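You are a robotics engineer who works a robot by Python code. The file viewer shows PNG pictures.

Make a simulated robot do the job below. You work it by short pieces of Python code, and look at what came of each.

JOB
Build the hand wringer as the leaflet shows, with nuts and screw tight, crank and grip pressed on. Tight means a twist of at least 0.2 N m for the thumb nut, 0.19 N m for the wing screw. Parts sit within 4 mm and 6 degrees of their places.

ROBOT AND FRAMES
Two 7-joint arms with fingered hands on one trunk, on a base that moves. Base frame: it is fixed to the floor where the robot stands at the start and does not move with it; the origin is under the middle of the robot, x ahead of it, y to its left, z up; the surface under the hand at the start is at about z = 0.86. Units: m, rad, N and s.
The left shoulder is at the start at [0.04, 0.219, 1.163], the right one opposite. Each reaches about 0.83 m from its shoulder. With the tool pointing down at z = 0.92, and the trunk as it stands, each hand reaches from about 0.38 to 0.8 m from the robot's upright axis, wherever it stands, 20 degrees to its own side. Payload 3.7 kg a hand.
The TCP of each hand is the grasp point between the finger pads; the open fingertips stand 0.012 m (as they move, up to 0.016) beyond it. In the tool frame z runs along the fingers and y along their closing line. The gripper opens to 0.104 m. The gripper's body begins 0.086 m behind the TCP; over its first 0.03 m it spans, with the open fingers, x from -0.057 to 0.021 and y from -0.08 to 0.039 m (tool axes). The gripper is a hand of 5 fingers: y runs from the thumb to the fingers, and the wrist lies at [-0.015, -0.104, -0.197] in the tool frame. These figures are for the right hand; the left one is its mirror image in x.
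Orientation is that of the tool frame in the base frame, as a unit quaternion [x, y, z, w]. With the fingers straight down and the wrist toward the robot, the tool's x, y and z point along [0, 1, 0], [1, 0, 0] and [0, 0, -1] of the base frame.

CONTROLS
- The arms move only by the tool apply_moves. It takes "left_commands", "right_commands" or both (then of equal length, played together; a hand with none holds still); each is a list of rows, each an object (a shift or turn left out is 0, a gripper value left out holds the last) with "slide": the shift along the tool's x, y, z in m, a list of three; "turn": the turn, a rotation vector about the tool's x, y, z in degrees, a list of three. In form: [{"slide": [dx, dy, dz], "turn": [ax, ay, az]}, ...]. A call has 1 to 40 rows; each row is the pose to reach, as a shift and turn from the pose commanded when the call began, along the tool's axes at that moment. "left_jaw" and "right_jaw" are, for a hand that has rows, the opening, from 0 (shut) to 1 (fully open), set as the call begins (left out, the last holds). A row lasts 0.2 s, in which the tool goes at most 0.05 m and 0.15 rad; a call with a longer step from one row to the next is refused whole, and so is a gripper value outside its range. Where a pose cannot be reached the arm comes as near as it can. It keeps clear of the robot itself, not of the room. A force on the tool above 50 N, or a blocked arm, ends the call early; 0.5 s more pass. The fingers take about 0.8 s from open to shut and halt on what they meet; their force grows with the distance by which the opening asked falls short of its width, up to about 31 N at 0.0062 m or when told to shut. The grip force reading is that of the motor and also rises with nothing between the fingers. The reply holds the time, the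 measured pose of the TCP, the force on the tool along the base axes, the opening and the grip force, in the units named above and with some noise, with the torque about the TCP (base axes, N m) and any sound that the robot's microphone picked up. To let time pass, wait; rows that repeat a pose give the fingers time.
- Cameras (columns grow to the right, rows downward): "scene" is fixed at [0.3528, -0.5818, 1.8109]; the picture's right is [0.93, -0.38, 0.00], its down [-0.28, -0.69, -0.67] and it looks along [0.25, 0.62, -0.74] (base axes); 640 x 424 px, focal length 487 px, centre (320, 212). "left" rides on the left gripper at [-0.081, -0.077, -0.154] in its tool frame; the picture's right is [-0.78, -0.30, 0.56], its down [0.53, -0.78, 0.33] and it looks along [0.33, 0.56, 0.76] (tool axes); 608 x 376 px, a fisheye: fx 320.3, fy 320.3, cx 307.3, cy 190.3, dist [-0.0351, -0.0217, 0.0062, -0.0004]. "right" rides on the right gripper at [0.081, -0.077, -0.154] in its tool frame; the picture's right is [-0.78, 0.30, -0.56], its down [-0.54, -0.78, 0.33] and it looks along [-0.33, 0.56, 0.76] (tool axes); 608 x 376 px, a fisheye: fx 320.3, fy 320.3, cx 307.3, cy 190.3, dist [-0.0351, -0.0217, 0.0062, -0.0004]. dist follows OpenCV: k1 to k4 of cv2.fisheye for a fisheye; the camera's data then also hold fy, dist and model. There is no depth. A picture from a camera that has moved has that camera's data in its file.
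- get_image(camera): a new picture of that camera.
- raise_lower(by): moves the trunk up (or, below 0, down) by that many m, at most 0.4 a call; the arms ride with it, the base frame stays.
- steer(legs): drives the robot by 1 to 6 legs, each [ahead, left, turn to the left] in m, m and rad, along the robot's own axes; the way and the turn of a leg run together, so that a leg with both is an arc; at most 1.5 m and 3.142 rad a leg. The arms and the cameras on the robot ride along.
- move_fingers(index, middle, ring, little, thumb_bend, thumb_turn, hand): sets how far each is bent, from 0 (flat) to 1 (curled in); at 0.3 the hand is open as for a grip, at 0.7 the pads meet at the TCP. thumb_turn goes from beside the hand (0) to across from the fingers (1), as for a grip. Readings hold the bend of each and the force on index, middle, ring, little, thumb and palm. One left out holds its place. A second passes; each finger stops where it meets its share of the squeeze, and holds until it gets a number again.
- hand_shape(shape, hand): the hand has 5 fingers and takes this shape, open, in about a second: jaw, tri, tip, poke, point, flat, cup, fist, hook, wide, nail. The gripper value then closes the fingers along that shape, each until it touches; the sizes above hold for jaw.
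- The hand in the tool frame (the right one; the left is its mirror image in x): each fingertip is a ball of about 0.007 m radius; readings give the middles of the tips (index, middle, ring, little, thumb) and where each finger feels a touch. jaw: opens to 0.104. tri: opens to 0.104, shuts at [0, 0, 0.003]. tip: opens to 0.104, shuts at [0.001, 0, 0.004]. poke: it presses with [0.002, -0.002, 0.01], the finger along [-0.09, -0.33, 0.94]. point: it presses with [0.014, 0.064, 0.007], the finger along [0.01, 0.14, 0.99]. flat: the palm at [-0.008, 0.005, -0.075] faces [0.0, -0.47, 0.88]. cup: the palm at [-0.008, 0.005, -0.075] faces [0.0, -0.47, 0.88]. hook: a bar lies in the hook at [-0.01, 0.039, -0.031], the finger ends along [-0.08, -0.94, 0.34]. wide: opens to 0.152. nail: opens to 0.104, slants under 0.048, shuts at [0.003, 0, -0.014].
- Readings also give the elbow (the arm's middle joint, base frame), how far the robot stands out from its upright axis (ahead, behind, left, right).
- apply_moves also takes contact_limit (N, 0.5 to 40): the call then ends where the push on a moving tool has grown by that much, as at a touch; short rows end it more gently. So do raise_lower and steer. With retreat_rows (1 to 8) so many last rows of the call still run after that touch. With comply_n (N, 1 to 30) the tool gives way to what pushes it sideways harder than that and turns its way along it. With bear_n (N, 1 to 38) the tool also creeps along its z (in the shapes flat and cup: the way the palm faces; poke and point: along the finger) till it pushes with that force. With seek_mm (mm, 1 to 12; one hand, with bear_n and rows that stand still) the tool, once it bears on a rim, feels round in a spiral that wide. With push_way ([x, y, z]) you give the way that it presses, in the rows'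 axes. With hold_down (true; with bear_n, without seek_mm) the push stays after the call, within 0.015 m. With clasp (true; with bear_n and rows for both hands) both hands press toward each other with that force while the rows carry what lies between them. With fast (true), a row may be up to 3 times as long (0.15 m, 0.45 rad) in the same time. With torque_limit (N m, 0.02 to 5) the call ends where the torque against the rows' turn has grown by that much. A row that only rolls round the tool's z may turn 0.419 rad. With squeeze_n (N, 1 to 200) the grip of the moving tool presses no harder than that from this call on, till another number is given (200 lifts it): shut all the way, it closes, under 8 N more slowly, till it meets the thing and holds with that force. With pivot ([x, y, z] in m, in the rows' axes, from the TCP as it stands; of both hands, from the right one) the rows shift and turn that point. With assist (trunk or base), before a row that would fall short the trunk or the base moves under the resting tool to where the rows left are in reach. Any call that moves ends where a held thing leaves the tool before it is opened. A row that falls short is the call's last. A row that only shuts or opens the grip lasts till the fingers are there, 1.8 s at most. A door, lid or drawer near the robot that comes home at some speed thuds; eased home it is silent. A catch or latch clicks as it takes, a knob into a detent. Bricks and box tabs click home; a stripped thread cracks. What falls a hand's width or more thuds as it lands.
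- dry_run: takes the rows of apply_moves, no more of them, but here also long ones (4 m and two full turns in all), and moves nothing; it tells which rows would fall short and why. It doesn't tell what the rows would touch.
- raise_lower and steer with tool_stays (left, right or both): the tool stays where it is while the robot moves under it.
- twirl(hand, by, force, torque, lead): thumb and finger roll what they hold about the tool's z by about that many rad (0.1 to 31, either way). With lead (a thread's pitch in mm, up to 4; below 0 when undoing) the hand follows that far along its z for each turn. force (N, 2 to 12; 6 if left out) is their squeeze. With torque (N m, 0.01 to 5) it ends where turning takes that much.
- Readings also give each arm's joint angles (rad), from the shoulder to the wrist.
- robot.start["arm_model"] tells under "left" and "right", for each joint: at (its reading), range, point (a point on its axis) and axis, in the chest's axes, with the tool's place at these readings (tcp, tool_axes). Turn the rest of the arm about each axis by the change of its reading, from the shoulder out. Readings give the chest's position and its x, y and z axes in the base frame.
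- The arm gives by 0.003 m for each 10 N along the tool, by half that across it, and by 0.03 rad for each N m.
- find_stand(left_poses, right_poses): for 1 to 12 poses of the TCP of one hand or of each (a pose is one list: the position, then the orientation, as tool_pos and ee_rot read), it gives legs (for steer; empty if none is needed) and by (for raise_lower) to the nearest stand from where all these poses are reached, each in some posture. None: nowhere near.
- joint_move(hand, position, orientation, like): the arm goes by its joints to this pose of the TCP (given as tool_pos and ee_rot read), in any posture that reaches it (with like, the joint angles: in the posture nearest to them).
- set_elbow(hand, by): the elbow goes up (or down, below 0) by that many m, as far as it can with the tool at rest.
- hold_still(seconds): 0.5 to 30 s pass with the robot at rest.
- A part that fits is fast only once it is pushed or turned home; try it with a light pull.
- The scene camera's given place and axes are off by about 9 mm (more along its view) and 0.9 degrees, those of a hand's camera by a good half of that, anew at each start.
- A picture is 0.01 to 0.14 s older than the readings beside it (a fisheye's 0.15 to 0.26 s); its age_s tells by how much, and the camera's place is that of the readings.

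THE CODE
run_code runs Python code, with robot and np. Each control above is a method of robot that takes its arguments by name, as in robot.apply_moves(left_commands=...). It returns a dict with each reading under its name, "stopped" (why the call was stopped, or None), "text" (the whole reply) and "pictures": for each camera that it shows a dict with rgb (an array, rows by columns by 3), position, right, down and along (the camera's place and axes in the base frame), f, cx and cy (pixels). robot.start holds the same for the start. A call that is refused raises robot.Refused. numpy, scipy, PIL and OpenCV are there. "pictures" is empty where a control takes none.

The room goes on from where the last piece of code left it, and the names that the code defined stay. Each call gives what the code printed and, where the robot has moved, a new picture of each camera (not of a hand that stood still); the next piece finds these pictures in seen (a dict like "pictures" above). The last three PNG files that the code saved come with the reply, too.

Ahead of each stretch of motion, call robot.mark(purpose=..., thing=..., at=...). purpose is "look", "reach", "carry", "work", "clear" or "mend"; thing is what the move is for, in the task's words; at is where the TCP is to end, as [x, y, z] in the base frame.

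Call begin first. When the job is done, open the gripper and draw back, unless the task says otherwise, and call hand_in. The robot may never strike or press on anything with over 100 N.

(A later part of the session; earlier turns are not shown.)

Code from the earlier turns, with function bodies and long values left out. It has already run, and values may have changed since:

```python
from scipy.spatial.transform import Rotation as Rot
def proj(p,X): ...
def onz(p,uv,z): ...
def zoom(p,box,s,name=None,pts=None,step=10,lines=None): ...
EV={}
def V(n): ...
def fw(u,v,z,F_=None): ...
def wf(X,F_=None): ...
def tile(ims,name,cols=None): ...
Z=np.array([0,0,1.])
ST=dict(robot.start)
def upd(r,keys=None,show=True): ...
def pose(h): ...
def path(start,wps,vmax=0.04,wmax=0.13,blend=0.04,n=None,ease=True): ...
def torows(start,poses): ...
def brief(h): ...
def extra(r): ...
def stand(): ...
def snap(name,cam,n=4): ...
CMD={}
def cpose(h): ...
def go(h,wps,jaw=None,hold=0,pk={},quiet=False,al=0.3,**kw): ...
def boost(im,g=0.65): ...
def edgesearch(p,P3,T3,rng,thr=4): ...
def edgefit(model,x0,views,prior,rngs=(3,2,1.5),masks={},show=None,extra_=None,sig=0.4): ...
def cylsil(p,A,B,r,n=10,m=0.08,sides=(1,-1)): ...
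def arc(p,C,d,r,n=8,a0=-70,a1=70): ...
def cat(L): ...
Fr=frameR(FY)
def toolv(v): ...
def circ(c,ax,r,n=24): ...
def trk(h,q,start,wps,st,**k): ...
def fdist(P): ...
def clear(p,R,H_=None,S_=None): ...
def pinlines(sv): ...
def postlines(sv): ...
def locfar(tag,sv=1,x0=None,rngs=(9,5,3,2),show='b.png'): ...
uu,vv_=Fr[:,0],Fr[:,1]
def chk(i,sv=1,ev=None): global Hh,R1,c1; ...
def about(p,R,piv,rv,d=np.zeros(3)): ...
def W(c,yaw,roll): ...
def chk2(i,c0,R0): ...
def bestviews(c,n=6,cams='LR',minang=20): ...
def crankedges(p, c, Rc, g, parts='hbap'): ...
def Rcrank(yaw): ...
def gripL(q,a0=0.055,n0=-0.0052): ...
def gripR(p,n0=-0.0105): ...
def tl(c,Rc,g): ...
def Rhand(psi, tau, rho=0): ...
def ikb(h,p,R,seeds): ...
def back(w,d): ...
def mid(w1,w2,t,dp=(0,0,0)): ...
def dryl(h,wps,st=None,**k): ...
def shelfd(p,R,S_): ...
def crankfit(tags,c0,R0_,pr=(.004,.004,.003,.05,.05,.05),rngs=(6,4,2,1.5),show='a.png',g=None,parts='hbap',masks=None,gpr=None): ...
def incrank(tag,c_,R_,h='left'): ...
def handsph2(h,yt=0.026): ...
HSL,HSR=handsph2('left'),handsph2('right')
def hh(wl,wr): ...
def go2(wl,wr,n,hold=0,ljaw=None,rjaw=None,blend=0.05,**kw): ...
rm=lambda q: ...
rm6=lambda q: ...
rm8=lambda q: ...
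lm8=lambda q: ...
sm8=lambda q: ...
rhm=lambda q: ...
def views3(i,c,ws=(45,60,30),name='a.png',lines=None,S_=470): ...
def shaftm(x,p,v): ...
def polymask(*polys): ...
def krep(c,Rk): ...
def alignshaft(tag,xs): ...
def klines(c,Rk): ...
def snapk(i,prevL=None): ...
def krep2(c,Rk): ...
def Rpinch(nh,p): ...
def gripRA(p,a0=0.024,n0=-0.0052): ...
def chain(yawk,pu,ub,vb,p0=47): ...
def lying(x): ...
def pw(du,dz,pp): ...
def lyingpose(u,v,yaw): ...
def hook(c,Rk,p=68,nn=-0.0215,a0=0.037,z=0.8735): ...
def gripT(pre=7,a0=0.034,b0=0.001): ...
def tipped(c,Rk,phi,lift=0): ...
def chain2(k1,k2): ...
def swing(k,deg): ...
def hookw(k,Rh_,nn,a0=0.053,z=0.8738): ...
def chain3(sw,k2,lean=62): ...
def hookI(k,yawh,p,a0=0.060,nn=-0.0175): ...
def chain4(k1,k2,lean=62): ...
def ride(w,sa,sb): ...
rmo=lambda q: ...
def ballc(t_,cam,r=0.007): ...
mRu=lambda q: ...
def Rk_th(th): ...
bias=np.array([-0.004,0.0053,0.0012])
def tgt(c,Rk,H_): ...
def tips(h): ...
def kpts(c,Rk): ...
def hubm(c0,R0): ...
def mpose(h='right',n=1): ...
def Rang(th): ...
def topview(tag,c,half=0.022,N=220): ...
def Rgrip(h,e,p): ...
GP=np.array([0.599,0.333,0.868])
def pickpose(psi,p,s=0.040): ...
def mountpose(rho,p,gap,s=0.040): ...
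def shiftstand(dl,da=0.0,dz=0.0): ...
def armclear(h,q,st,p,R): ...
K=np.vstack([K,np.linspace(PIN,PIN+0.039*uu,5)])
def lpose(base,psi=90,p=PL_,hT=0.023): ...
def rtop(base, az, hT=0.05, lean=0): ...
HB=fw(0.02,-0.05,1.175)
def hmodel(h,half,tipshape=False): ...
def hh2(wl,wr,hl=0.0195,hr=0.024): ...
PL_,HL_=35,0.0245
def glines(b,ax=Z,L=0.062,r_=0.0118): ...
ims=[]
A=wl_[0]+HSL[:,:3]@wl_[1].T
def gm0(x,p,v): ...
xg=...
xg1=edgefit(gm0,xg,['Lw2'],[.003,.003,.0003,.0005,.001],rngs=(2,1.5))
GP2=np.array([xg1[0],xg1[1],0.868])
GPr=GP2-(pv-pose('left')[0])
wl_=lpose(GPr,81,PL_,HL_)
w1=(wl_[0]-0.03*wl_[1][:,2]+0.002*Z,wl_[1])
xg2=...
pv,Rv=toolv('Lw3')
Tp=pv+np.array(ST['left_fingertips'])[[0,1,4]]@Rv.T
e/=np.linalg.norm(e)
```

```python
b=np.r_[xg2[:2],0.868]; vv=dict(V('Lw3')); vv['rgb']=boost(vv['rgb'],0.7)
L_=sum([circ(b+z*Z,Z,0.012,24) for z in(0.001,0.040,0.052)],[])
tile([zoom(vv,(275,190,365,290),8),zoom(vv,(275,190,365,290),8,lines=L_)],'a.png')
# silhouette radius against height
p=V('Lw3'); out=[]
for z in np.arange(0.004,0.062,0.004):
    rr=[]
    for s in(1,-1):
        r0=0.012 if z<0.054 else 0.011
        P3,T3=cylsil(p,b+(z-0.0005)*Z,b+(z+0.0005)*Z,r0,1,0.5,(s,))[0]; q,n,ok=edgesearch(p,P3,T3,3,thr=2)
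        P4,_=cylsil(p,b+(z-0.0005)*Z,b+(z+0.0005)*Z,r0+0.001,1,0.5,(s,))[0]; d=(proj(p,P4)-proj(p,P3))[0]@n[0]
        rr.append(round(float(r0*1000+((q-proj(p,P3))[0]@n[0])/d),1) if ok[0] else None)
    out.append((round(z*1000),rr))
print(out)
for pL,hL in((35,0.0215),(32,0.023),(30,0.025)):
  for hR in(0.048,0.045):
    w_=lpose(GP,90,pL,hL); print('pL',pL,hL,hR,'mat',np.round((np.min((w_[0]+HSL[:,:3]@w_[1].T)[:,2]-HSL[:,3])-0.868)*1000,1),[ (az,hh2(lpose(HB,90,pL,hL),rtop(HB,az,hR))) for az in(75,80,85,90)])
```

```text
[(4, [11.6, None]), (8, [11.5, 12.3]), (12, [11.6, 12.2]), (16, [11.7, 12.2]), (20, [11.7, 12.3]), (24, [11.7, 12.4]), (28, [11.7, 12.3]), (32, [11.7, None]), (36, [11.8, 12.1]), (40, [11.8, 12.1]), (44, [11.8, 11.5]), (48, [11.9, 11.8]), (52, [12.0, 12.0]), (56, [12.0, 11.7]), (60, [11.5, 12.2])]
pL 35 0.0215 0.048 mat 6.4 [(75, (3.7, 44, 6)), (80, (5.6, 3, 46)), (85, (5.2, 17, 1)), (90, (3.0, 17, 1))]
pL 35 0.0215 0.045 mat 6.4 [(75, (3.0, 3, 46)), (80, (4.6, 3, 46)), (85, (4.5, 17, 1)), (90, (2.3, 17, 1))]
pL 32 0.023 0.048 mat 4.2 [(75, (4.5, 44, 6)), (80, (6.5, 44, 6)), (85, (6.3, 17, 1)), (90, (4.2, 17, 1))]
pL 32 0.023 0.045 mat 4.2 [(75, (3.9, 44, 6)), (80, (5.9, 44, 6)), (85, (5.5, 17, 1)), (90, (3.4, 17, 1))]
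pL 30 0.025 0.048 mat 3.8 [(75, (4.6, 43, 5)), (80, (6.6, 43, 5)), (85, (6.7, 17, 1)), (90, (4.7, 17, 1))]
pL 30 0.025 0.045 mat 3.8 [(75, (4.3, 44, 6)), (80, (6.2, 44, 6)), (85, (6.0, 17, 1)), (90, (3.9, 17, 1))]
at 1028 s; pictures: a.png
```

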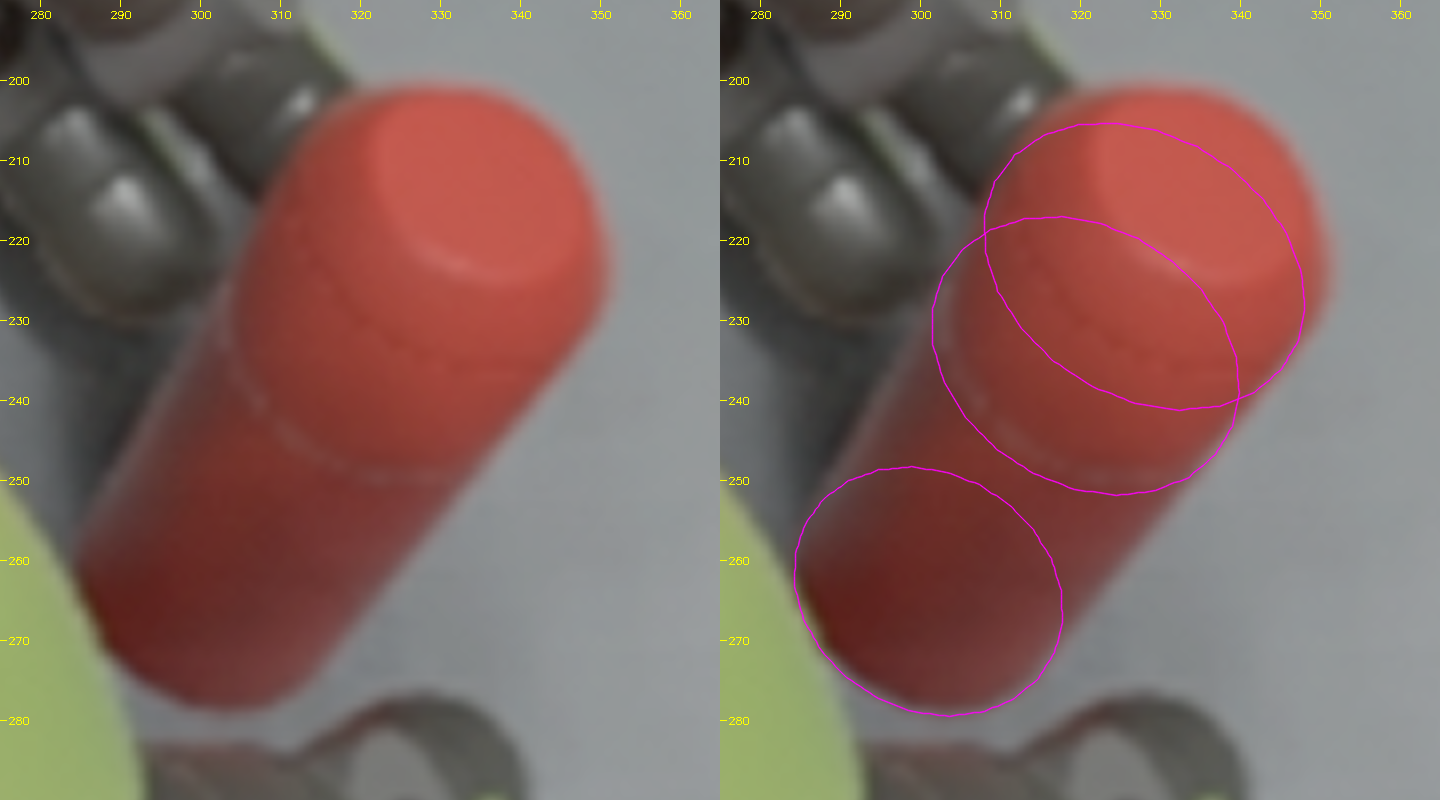

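```python
pc,Rc_=cpose('left'); sd=np.cross(Z,e)
w=(pc-0.0018*e+0.0022*sd-0.0018*Z,Rc_)
robot.mark(purpose='reach',thing='red grip',at=w[0].tolist())
r=go('left',[w],jaw=0.0,hold=9,pk=dict(n=1),al=0,squeeze_n=7)
print(ST['left_fingertips'])
snap('Lw4','left'); EV['Lw4']=np.zeros(6)
xg3=edgefit(gm0,xg2,['Lw4'],[.003,.003,.0003,.0005,.001],rngs=(4,3,2,1.5),show='b.png',masks={'Lw4':lambda q:q[:,1]<245}); print(np.round(xg3,4))
pv,Rv=toolv('Lw4'); Tp=pv+np.array(ST['left_fingertips'])[[0,1,4]]@Rv.T
print('tips fwd/side/up',np.round((Tp-np.r_[xg3[:2],0.868])@np.stack([e,np.cross(Z,e),Z],1)*1000,1).tolist())
```

```text
>> left_mean force: [-0.18, 0.27, 0.15] | left_touch: [[-0.0067, 0.0097, 0.0026], [0.0083, 0.0088, 0.0045], -, -, [0.0006, -0.0128, 0.002]] | right_mean force: [0.28, -1.07, -0.09] | right_touch: [[0.0125, 0.0205, 0.0117], -, -, -, -] | left joints allow a turn about the tool's z of: [0.873, -1.92]
left t 1029.8 p [0.5977, 0.3368, 0.8905] F [-0.3, -0.7, -0.7] M [0.01, 0.01, -0.02] w 0.0175 ff [2.9, 3.2, 0.1, 0.0, 6.2, 0.0] q [0.846, 1.182, -1.084, 1.229, 2.498, -0.599, -0.164]
  err mm [-1.9 -1.1 -0.9] deg [ 0.1   0.19 -0.02]
[[-0.009, 0.015, 0.0039], [0.009, 0.0134, 0.004], [0.0252, -0.0076, -0.062], [0.0361, -0.0066, -0.0682], [-0.0003, -0.0176, 0.0023]]
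n {'Lw4': 31} med res px 0.19
[0.5978 0.3365 0.0117 0.0615 0.0082]
tips fwd/side/up [[6.9, 15.2, 28.3], [-3.4, 13.5, 13.6], [0.7, -17.4, 22.4]]
at 1030 s; pictures: scene, left, b.png
```

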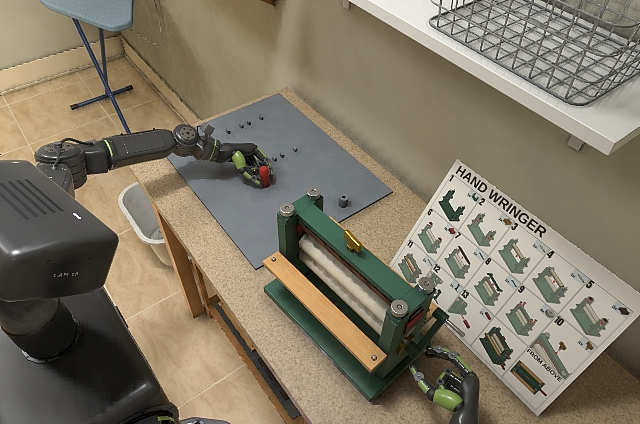

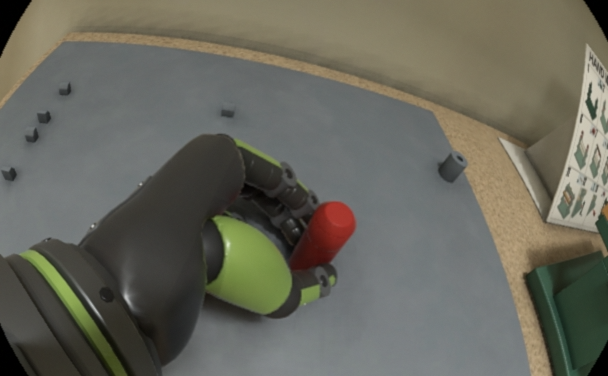

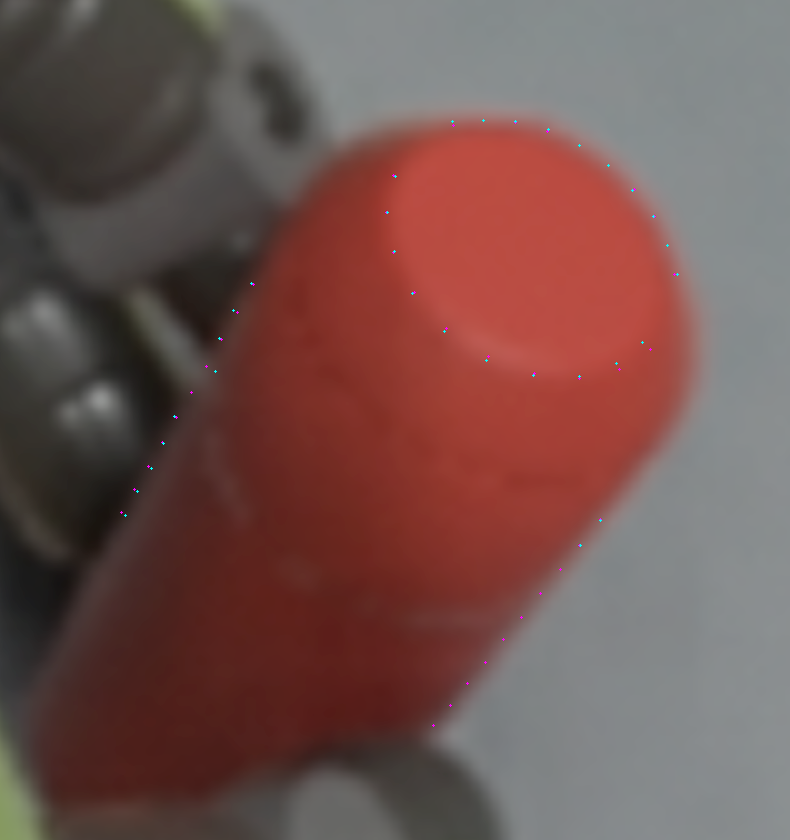

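```python
pv,Rv=toolv('Lw4'); HG=dict(p=Rv.T@(np.r_[xg3[:2],0.868]-pv),ax=Rv.T@Z); print(HG)
HB=fw(0.06,-0.05,1.165)
sl=cpose('left'); sr=pose('right'); CMD['right']=sr
Rl=Rot.from_rotvec(np.radians(-4)*Z).as_matrix()@sl[1]; e2=Rl[:,2]*[1,1,0]; print('psi',np.degrees(np.arctan2(e2@uu,e2@vv_)))
lh=(HB-Rl@HG['p'],Rl)
wl=[(sl[0]+0.06*Z,sl[1]),(fw(-0.33,0.05,1.17),Rl),(fw(-0.16,-0.02,1.215),Rl),lh]
rh=rtop(HB,87,0.047); rpre=(rh[0]+0.05*Z-bias,rh[1])
wr=[(sr[0]+0.05*uu+0.01*Z,sr[1]),mid(sr,rpre,0.55,tuple(0.13*uu+0.06*Z-0.02*vv_)),(rpre[0]+0.02*Z+0.03*uu,rpre[1]),rpre]
n=26
PL=path(sl,wl,n=n,blend=0.07); PR=path(sr,wr,n=n,blend=0.06)
for a,b in list(zip(PL,PR))[::2]+[(PL[-1],PR[-1])]:
    A=b[0]+HSR[:,:3]@b[1].T; dk=(np.linalg.norm(A[:,None]-K[None],axis=2)-HSR[:,3][:,None]).min(); gb=a[0]+a[1]@HG['p']
    print(np.round(wf(a[0]),2),np.round(wf(b[0]),2),hh(a,b)[0],'crank %.0f'%(dk*1000),clear(*b,S_=HSR)[:24],clear(*a,S_=HSL)[:24],'grip',min(round(float(d.min())) for d in fdist(gb).values()))
print(robot.dry_run(left_commands=torows(sl,PL),right_commands=torows(sr,PR))['text'][:100])
q,e_,wo,els=trk('right',np.array(ST['right_joint angles']),sr,wr,stand(),n=n,blend=0.06); print(np.round(q,2),e_,wo,np.round(wf(els[-1]),2))
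q,e_,wo,els=trk('left',np.array(ST['left_joint angles']),sl,wl,stand(),n=n,blend=0.07); print(np.round(q,2),e_,wo,np.round(wf(els[-1]),2))
print(max(np.linalg.norm(PL[i+1][0]-PL[i][0]) for i in range(n-1)))
```

```text
{'p': array([ 0.0183, -0.    ,  0.0146]), 'ax': array([-0.8184, -0.0067, -0.5747])}
psi 84.99999999999999
[-0.43  0.12  0.91] [ 0.21 -0.    0.98] 625.2 crank 24 hand [(27.6, 'shaft', 0) hand [(251.4, 'base', 14 grip 264
[-0.42  0.11  0.97] [ 0.25 -0.01  1.01] 640.5 crank 35 hand [(58.7, 'shaft', 5) hand [(251.5, 'bdF', 14) grip 261
[-0.4   0.1   1.02] [ 0.25 -0.01  1.04] 621.3 crank 39 hand [(73.1, 'shaft', 5) hand [(233.7, 'bdF', 14) grip 245
[-0.38  0.08  1.07] [ 0.25 -0.02  1.07] 595.6 crank 57 hand [(78.3, 'nutsR', 0) hand [(211.2, 'postL', 1 grip 225
[-0.35  0.07  1.12] [ 0.25 -0.03  1.11] 570.2 crank 87 hand [(73.1, 'nutsR', 0) hand [(185.3, 'nutsL', 1 grip 197
[-0.32  0.05  1.16] [ 0.25 -0.04  1.14] 536.8 crank 120 hand [(77.4, 'nutsR', 0) hand [(158.2, 'nutsL', 1 grip 165
[-0.28  0.03  1.18] [ 0.25 -0.04  1.17] 485.0 crank 149 hand [(86.6, 'nutsR', 5) hand [(125.0, 'nutsL', 1 grip 127
[-0.23  0.01  1.2 ] [ 0.23 -0.05  1.2 ] 415.4 crank 171 hand [(92.3, 'nutsR', 5) hand [(91.8, 'nutsL', 14 grip 87
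[-0.17 -0.01  1.21] [ 0.21 -0.05  1.22] 334.0 crank 190 hand [(98.4, 'nutsR', 5) hand [(71.8, 'nutsL', 5) grip 64
[-0.12 -0.03  1.21] [ 0.18 -0.05  1.24] 246.2 crank 207 hand [(110.8, 'nutsR', 5 hand [(70.3, 'nutsL', 5) grip 64
[-0.06 -0.03  1.2 ] [ 0.14 -0.05  1.26] 164.3 crank 227 hand [(124.1, 'nutsR', 1 hand [(57.2, 'wing', 5), grip 55
[-0.   -0.04  1.2 ] [ 0.11 -0.05  1.27] 96.8 crank 240 hand [(138.2, 'wing', 5) hand [(39.4, 'wing', 5), grip 45
[ 0.05 -0.05  1.19] [ 0.07 -0.05  1.27] 43.3 crank 246 hand [(123.6, 'wing', 5) hand [(38.4, 'wing', 5), grip 52
[ 0.06 -0.05  1.19] [ 0.07 -0.05  1.26] 28.4 crank 243 hand [(117.3, 'wing', 5) hand [(39.9, 'wing', 41) grip 58
every row is in reach
left fingertips at the last pose, as now bent (base frame): [[0.611, -0.178, 1
[ 2.23  0.63 -1.61  1.3  -0.67  1.56  2.44] 0 (np.float64(0.36), array([ 1.76,  1.29, -1.77,  1.37, -0.22,  1.21,  2.64])) [ 0.33 -0.25  1.32]
[ 1.73  0.39 -1.26  2.09  0.93 -1.27  2.29] 0 (np.float64(0.31), array([ 1.67,  0.98, -1.1 ,  2.2 ,  1.32, -1.07,  1.85])) [-0.38 -0.12  1.21]
0.03170691992729698
at 1030 s; pictures: scene
```

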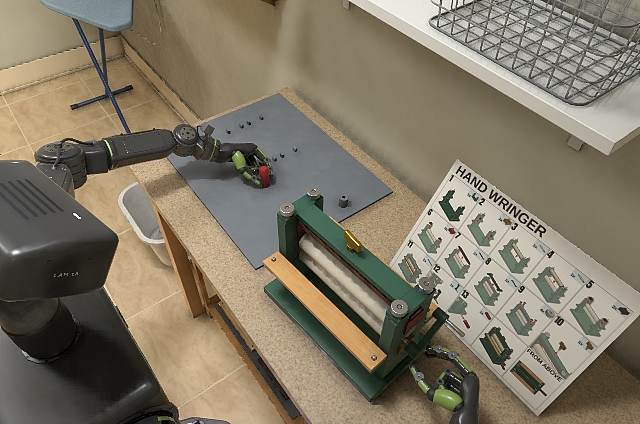

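```python
robot.mark(purpose='carry',thing='red grip (to the right hand)',at=lh[0].tolist())
PL2=PL+[PL[-1]]*3; PR2=PR+[PR[-1]]*3
r=upd(robot.apply_moves(left_commands=torows(sl,PL2),right_commands=torows(sr,PR2),right_jaw=0.33)); extra(r)
for h,st in(('left',PL[-1]),('right',PR[-1])):
    m=pose(h); CMD[h]=m if (r['stopped'] or np.linalg.norm(m[0]-st[0])>0.005) else st; brief(h); print('  err',np.round((m[0]-st[0])*1000,1))
snap('Lw5','left'); snap('Rw5','right'); snap('Sw5','scene',4); EV['Sw5']=EV['Sf1'].copy(); EV['Lw5']=np.zeros(6); EV['Rw5']=np.r_[bias,0,0,0]
pv,Rv=toolv('Lw5'); gb=pv+Rv@HG['p']; gax=Rv@HG['ax']; print(wf(gb),gax)
views3('w5',gb+0.05*Z,ws=(100,100,40),lines=glines(gb,gax,0.056,0.012),S_=600)
```

```text
>> left_mean force: [-0.05, 0.01, -0.15] | left_touch: [[-0.007, 0.0098, 0.0022], [0.0093, 0.009, 0.0056], -, -, [0.0006, -0.0124, 0.0021]] | right_mean force: [0.24, 0.02, -0.06] | left joints allow a turn about the tool's z of: [6.283, -2.094] | right joints allow a turn about the tool's z of: [0.524, -0.698]
left t 1036.6 p [0.595, -0.1775, 1.186] F [0.2, 0.2, -0.7] M [-0.02, 0.03, 0.0] w 0.0183 ff [3.1, 2.7, 0.0, 0.0, 5.8, 0.1] q [1.773, 0.387, -1.293, 2.087, 0.937, -1.253, 2.314]
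  err [-1.9 -1.2 -2.3]
right t 1036.6 p [0.6005, -0.1854, 1.2642] F [0.5, 0.3, 0.4] M [-0.01, -0.01, -0.02] w 0.0332 ff [0.0, 0.0, 0.1, 0.0, 0.0, 0.0] q [2.232, 0.642, -1.592, 1.309, -0.674, 1.573, 2.45]
  err [-1.  -2.5 -0.2]
[ 0.0602 -0.051   1.1644] [-0.0097 -0.0032  0.9999]
at 1037 s; pictures: scene, right, left, a.png
```

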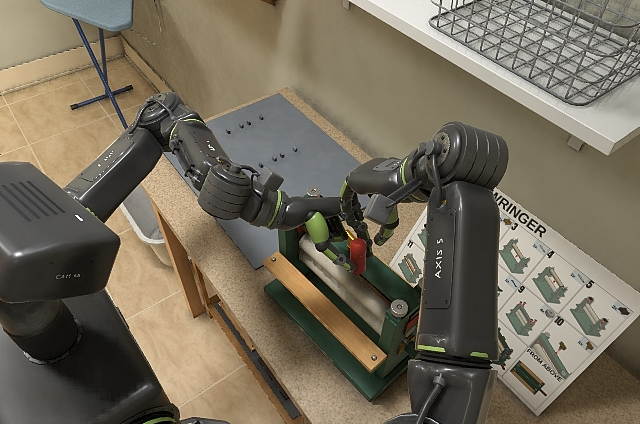

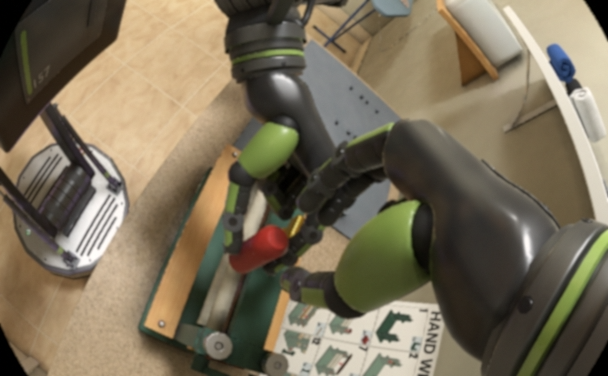

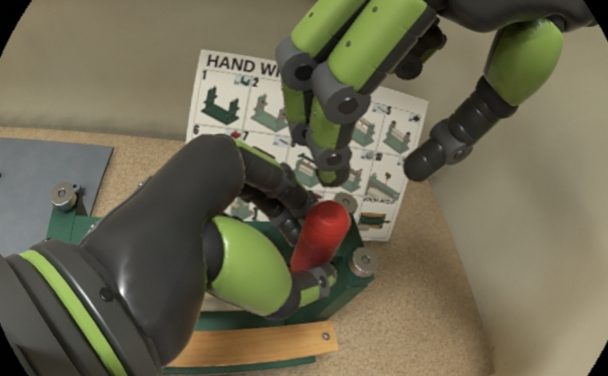

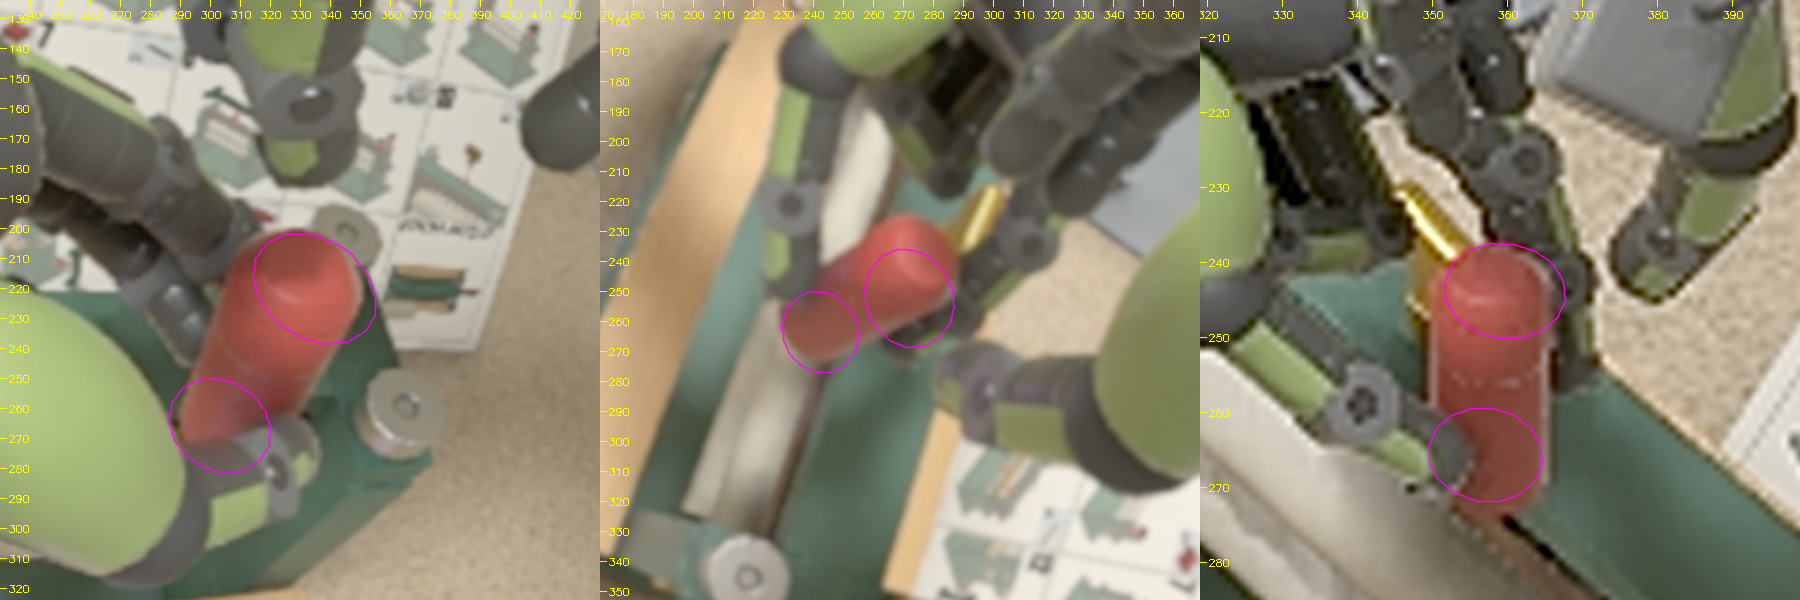

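```python
def gedges(p,b,ax,lo=0.004,mouth=True):
    E=cylsil(p,b+lo*ax,b+0.054*ax,0.0119,10); top=(p['position']-b-0.062*ax)@ax>0
    if top:
        E.append(arc(p,b+0.0617*ax,ax,0.0083,8,130,230)); E.append(arc(p,b+0.0617*ax,ax,0.0083,8,-70,70))
        if mouth: E.append(arc(p,b+0.0008*ax,ax,0.0112,7,-55,55))
    else:
        E.append(arc(p,b+0.0617*ax,ax,0.0083,6,-50,50))
        if mouth: E.append(arc(p,b+0.0008*ax,ax,0.0112,7,125,235))
    return cat(E)
def gfit(tags,b0,ax0,pr=(.003,.003,.003,.08,.08),rngs=(5,3,2,1.5),masks={},show='b.png',piv=0.025,**k):
    e1=np.cross(ax0,[0.6,0.5,0.3]); e1/=np.linalg.norm(e1); e2=np.cross(ax0,e1)
    def pf(x):
        ax=ax0+x[3]*e1+x[4]*e2; ax/=np.linalg.norm(ax); return b0+piv*ax0+x[:3]-piv*ax,ax
    return pf(edgefit(lambda x,p,v:gedges(p,*pf(x),**k),np.zeros(5),tags,pr,rngs=rngs,masks=masks,show=show))
ax0=gax-0.07*uu; ax0/=np.linalg.norm(ax0); b0=gb+0.0015*uu
bL,axL=gfit(['Lw5'],b0,ax0,pr=(.0015,.001,.001,.08,.08),masks={'Lw5':lambda q:q[:,1]<262},show='a.png'); print('L',wf(bL),Fr.T@axL)
bR,axR=gfit(['Rw5'],bL-0.003*uu,axL,pr=(.004,.004,.004,.05,.05),show='b.png'); print('R',wf(bR),Fr.T@axR)
bS,axS=gfit(['Sw5'],bL,axL,pr=(.003,.003,.003,.05,.05),rngs=(2,1.5),show=None); print('S',wf(bS),Fr.T@axS)
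pr_,Rr_=toolv('Rw5'); TR=pr_+np.array(ST['right_fingertips'])[[0,1,4]]@Rr_.T
vv=dict(V('Lw5')); vv['rgb']=boost(vv['rgb'],0.7)
def ball(vv,c,r_):
    d=c-vv['position']; return circ(c,d/np.linalg.norm(d),r_,20)
tile([zoom(vv,(270,100,470,230),6,lines=sum([ball(vv,c,0.007) for c in TR],[]))],'c.png')
```

```text
n {'Lw5': 31} med res px 0.16
L [ 0.0612 -0.053   1.1648] [-0.0887  0.0277  0.9957]
n {'Rw5': 39} med res px 0.29
R [ 0.0596 -0.0545  1.1672] [-0.1243 -0.0055  0.9922]
n {'Sw5': 33} med res px 0.3
S [ 0.0658 -0.0555  1.1656] [-0.1383  0.0405  0.9896]
at 1037 s; pictures: a.png, b.png, c.png
```

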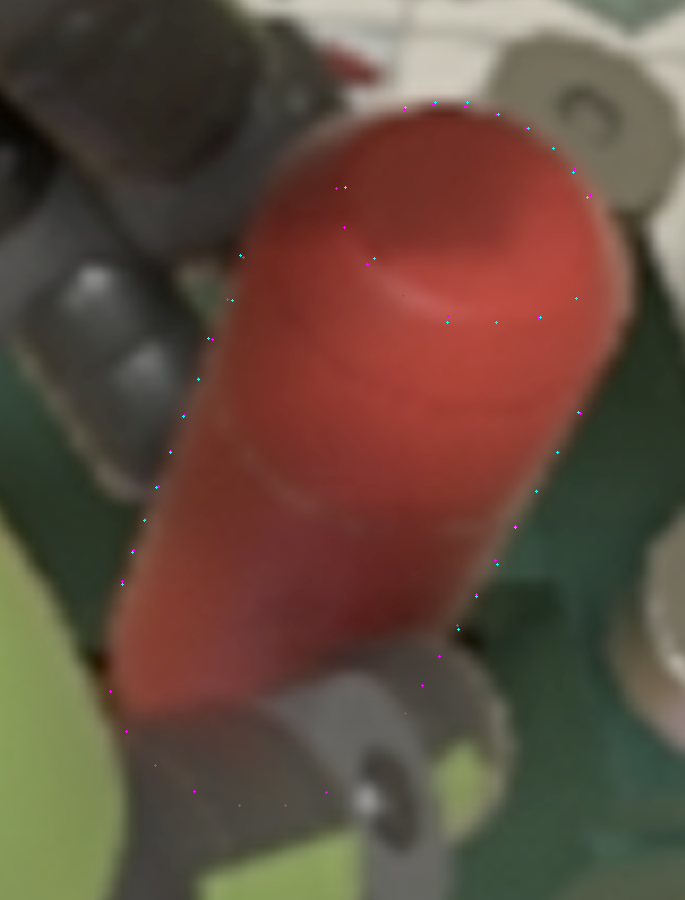

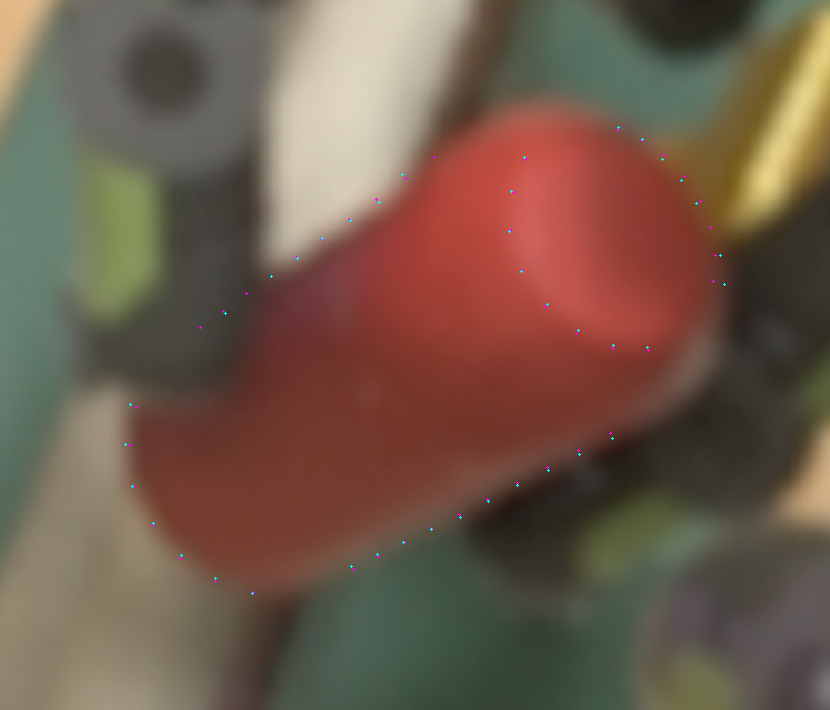

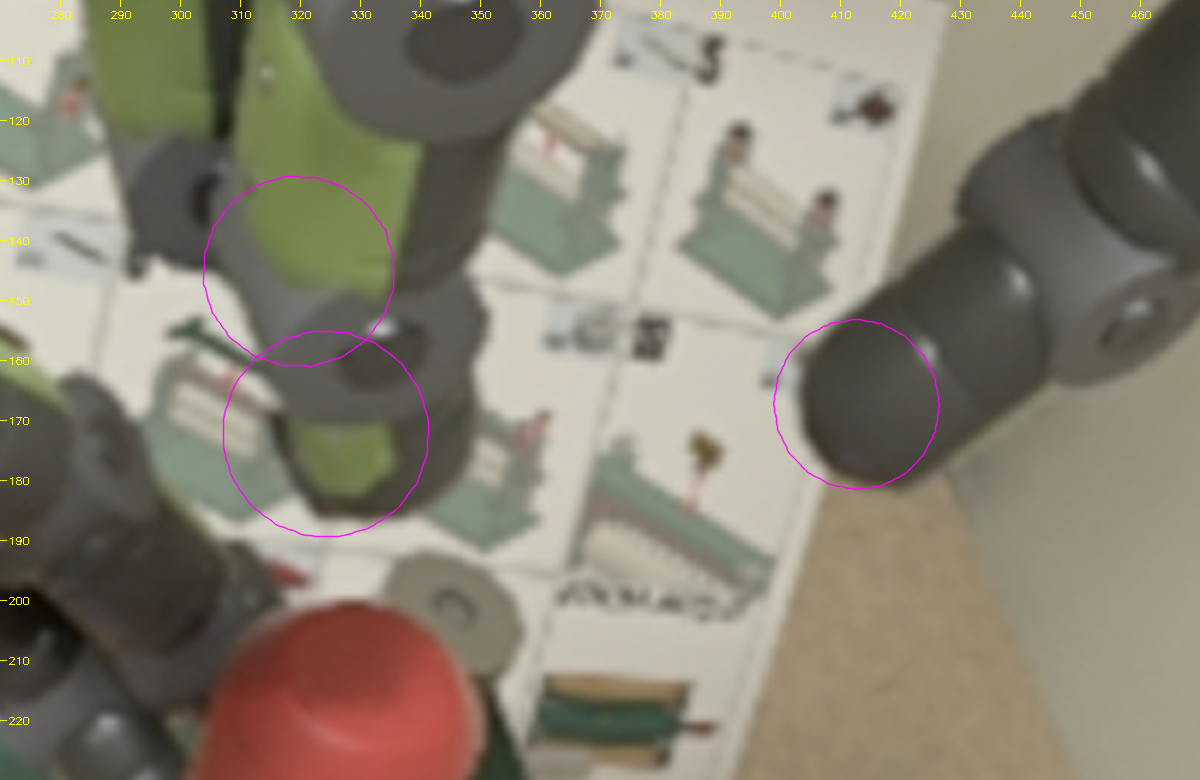

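```python
def jointfit(Lt,Rt,b0,ax0,obs,Lmask,Rmask=None):
    e1=np.cross(ax0,[0.6,0.5,0.3]); e1/=np.linalg.norm(e1); e2=np.cross(ax0,e1)
    def pf(x):
        ax=ax0+x[3]*e1+x[4]*e2; ax/=np.linalg.norm(ax); return b0+0.025*ax0+x[:3]-0.025*ax,ax
    pr_,Rr_=toolv(Rt); TR=pr_+np.array(ST['right_fingertips'])[[0,1,4]]@Rr_.T; vL=V(Lt)
    def m(x,p,v):
        b,ax=pf(x); return gedges(p,b-(x[5:8] if v[0]=='R' else 0),ax)
    ex=lambda x:np.concatenate([(proj(vL,(TR[k]+x[5:8])[None])[0]-np.array(px))/1.0 for k,px in obs.items()]) if obs else np.zeros(1)
    ms={Lt:Lmask}
    if Rmask: ms[Rt]=Rmask
    x=edgefit(m,np.r_[np.zeros(5),d0],[Lt,Rt],[.0015,.0015,.0015,.05,.05,.004,.004,.004],rngs=(3,2,1.5),masks=ms,extra_=ex,show='b.png')
    b,ax=pf(x); print('res tips',np.round(ex(x),1),'delta',np.round(Fr.T@x[5:8]*1000,1),'base',wf(b),'ax',np.round(Fr.T@ax,3))
    return b,ax,x[5:8]
d0=Fr@np.array([0.003,0.002,-0.002])
axm=axL+axR; axm/=np.linalg.norm(axm)
gb,gax,dR=jointfit('Lw5','Rw5',bL,axm,{2:(418,167),0:(332,170)},lambda q:q[:,1]<262)
pr_,Rr_=toolv('Rw5'); pa=pr_+dR
TR=pa+np.array(ST['right_fingertips'])[[0,1,4]]@Rr_.T; print(np.round((TR-gb)@Fr*1000,1).tolist())
plv=toolv('Lw5')
for lean in(0,3,6):
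  for az in(82,87,92):
    ax_=Rot.from_rotvec(np.radians(-lean)*vv_).as_matrix()@Z
    R=rtop(HB,az)[1]; R=Rot.from_rotvec(np.radians(-lean)*vv_).as_matrix()@R; w=(gb+0.047*gax-0.0036*R[:,2]+0.001*R[:,1]*0,R)
    print(lean,az,np.round(Fr.T@ax_,2),hh2(plv,w,0.016,0.024))
```

```text
n {'Lw5': 30, 'Rw5': 39} med res px 0.25
res tips [-3.8 -1.8 -3.8 -0.4] delta [ 2.6  2.2 -0.6] base [ 0.0619 -0.0522  1.1663] ax [-0.12  -0.003  0.993]
[[-23.1, -2.3, 94.9], [-21.3, 13.2, 95.6], [26.8, 4.2, 95.9]]
0 82 [0. 0. 1.] (2.9, 3, 46)
0 87 [0. 0. 1.] (3.8, 17, 1)
0 92 [0. 0. 1.] (1.2, 17, 1)
3 82 [-0.05  0.    1.  ] (1.5, 3, 46)
3 87 [-0.05  0.    1.  ] (3.1, 17, 1)
3 92 [-0.05  0.    1.  ] (0.5, 17, 1)
6 82 [-0.1   0.    0.99] (0.4, 3, 46)
6 87 [-0.1   0.    0.99] (2.6, 17, 1)
6 92 [-0.1   0.    0.99] (-0.1, 17, 1)
at 1037 s; pictures: b.png
```

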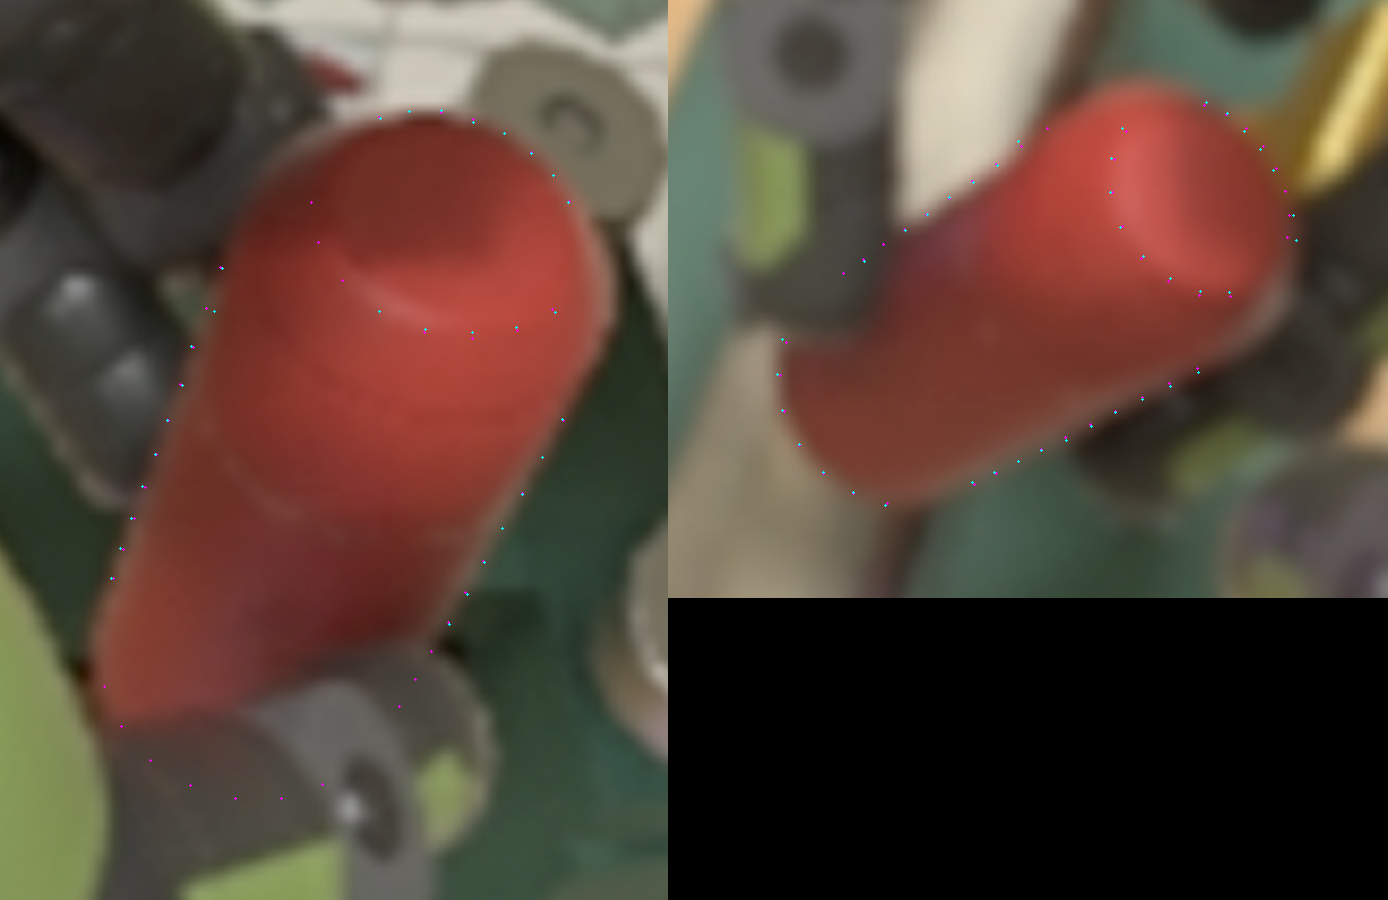

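```python
R=Rot.from_rotvec(np.radians(-3)*vv_).as_matrix()@rtop(HB,86)[1]
tga=gb+0.0475*gax-0.0036*R[:,2]+Fr@np.array([-0.0005,0.0006,0])-0.0005*R[:,1]
pm,Rm=pose('right'); D=Rr_@Rm.T
tg=(pm+(tga-pa),D.T@R); print(np.round(Fr.T@(tg[0]-pm)*1000,1), np.round(Fr.T@(cpose('right')[0]-pm)*1000,1))
w1=(tg[0]+0.028*gax,tg[1])
print(dryl('right',[w1,tg],n=8,blend=0.012))
robot.mark(purpose='reach',thing='red grip (take it from the left hand)',at=tg[0].tolist())
r=go('right',[w1,tg],jaw=0.32,hold=3,pk=dict(n=8,blend=0.012),al=0,contact_limit=2.0); brief('left')
snap('Lw6','left'); snap('Rw6','right'); snap('Sw6','scene',3); EV['Sw6']=EV['Sf1'].copy(); EV['Lw6']=np.zeros(6); EV['Rw6']=np.r_[bias+dR,0,0,0]
views3('w6',gb+0.04*Z,ws=(90,90,35),lines=glines(gb,gax,0.056,0.012),S_=600)
```

```text
[ -7.8  -3.5 -48.5] [-2.   1.8  0.2]
(8, 'every row is in reach')
  >> left_mean force: [-0.4, 1.02, -0.53] | left_touch: [[-0.0067, 0.0105, 0.0023], [0.0082, 0.0088, 0.0053], -, -, [0.001, -0.0129, 0.0019]] | right_mean force: [-0.03, -0.82, 0.63] | right_touch: [-, [-0.0108, 0.0587, -0.0318], -, -, -] | right joints allow a turn about the tool's z of: [0.524, -0.873]
right t 1039.5 p [0.5936, -0.1807, 1.2152] F [-0.5, -1.4, 0.0] M [0.06, 0.0, 0.01] w 0.0339 ff [0.0, 0.0, 0.0, 0.1, 0.0, 0.1] q [2.192, 0.691, -1.627, 1.484, -0.738, 1.47, 2.492]
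  err mm [-1.1 -1.6 -0.5] deg [ 0.14 -0.08  0.28]
left t 1039.5 p [0.5947, -0.1769, 1.1862] F [0.2, 1.1, 0.1] M [-0.06, 0.04, -0.03] w 0.019 ff [3.2, 3.2, 0.0, 0.0, 6.1, 0.0] q [1.772, 0.389, -1.292, 2.089, 0.937, -1.251, 2.314]
at 1040 s; pictures: scene, right, a.png
```

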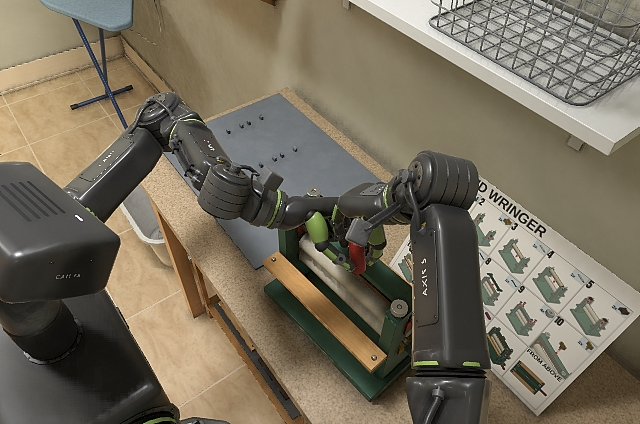

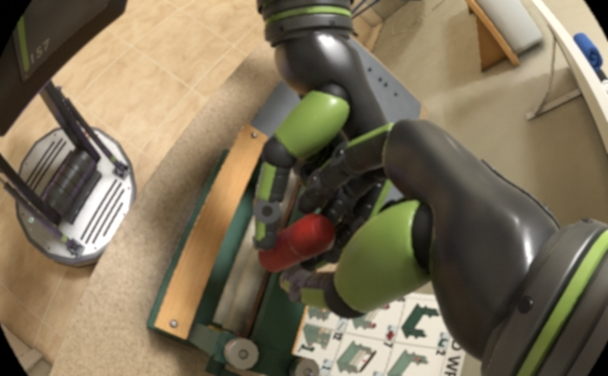

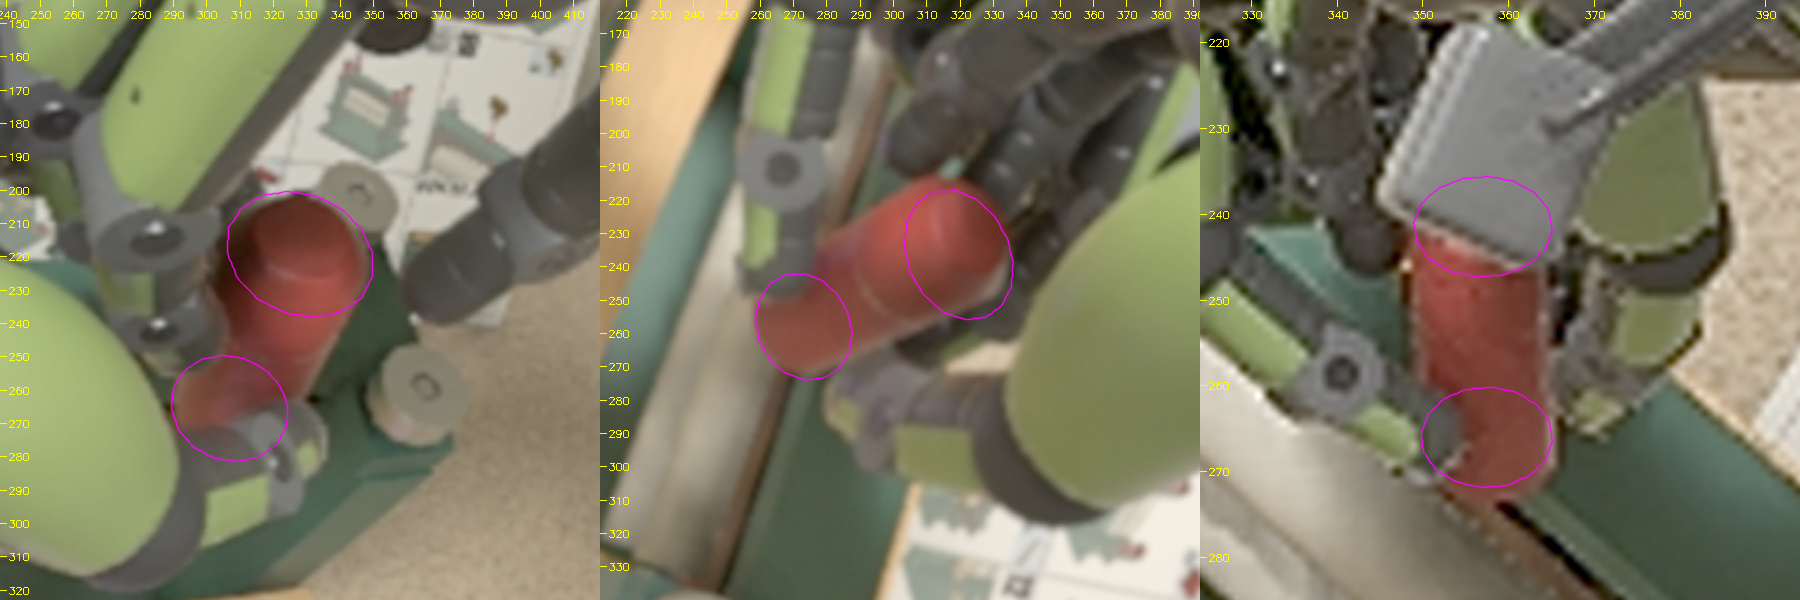

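```python
d0=np.zeros(3)
gb2,gax2,dR2=jointfit('Lw6','Rw6',gb-0.001*uu,gax-0.015*uu,{2:(372.5,226.5)},lambda q:(q[:,1]<262)&(q[:,0]>312))
pr_,Rr_=toolv('Rw6'); pa=pr_+dR2
TR=pa+np.array(ST['right_fingertips'])[[0,1,4]]@Rr_.T
d=TR-gb2; hh_=d@gax2; print('height',np.round(hh_*1000,1),'lateral (tool x,y)',np.round((d-hh_[:,None]*gax2)@Rr_[:,:2]*1000,1).tolist())
```

```text
n {'Lw6': 18, 'Rw6': 28} med res px 0.24
res tips [-0.1  1.5] delta [2.6 0.1 1.3] base [ 0.0637 -0.0529  1.1644] ax [-0.159  0.021  0.987]
height [51.2 52.4 46.5] lateral (tool x,y) [[10.7, 17.6], [-6.5, 16.4], [0.9, -30.0]]
at 1040 s; pictures: b.png
```

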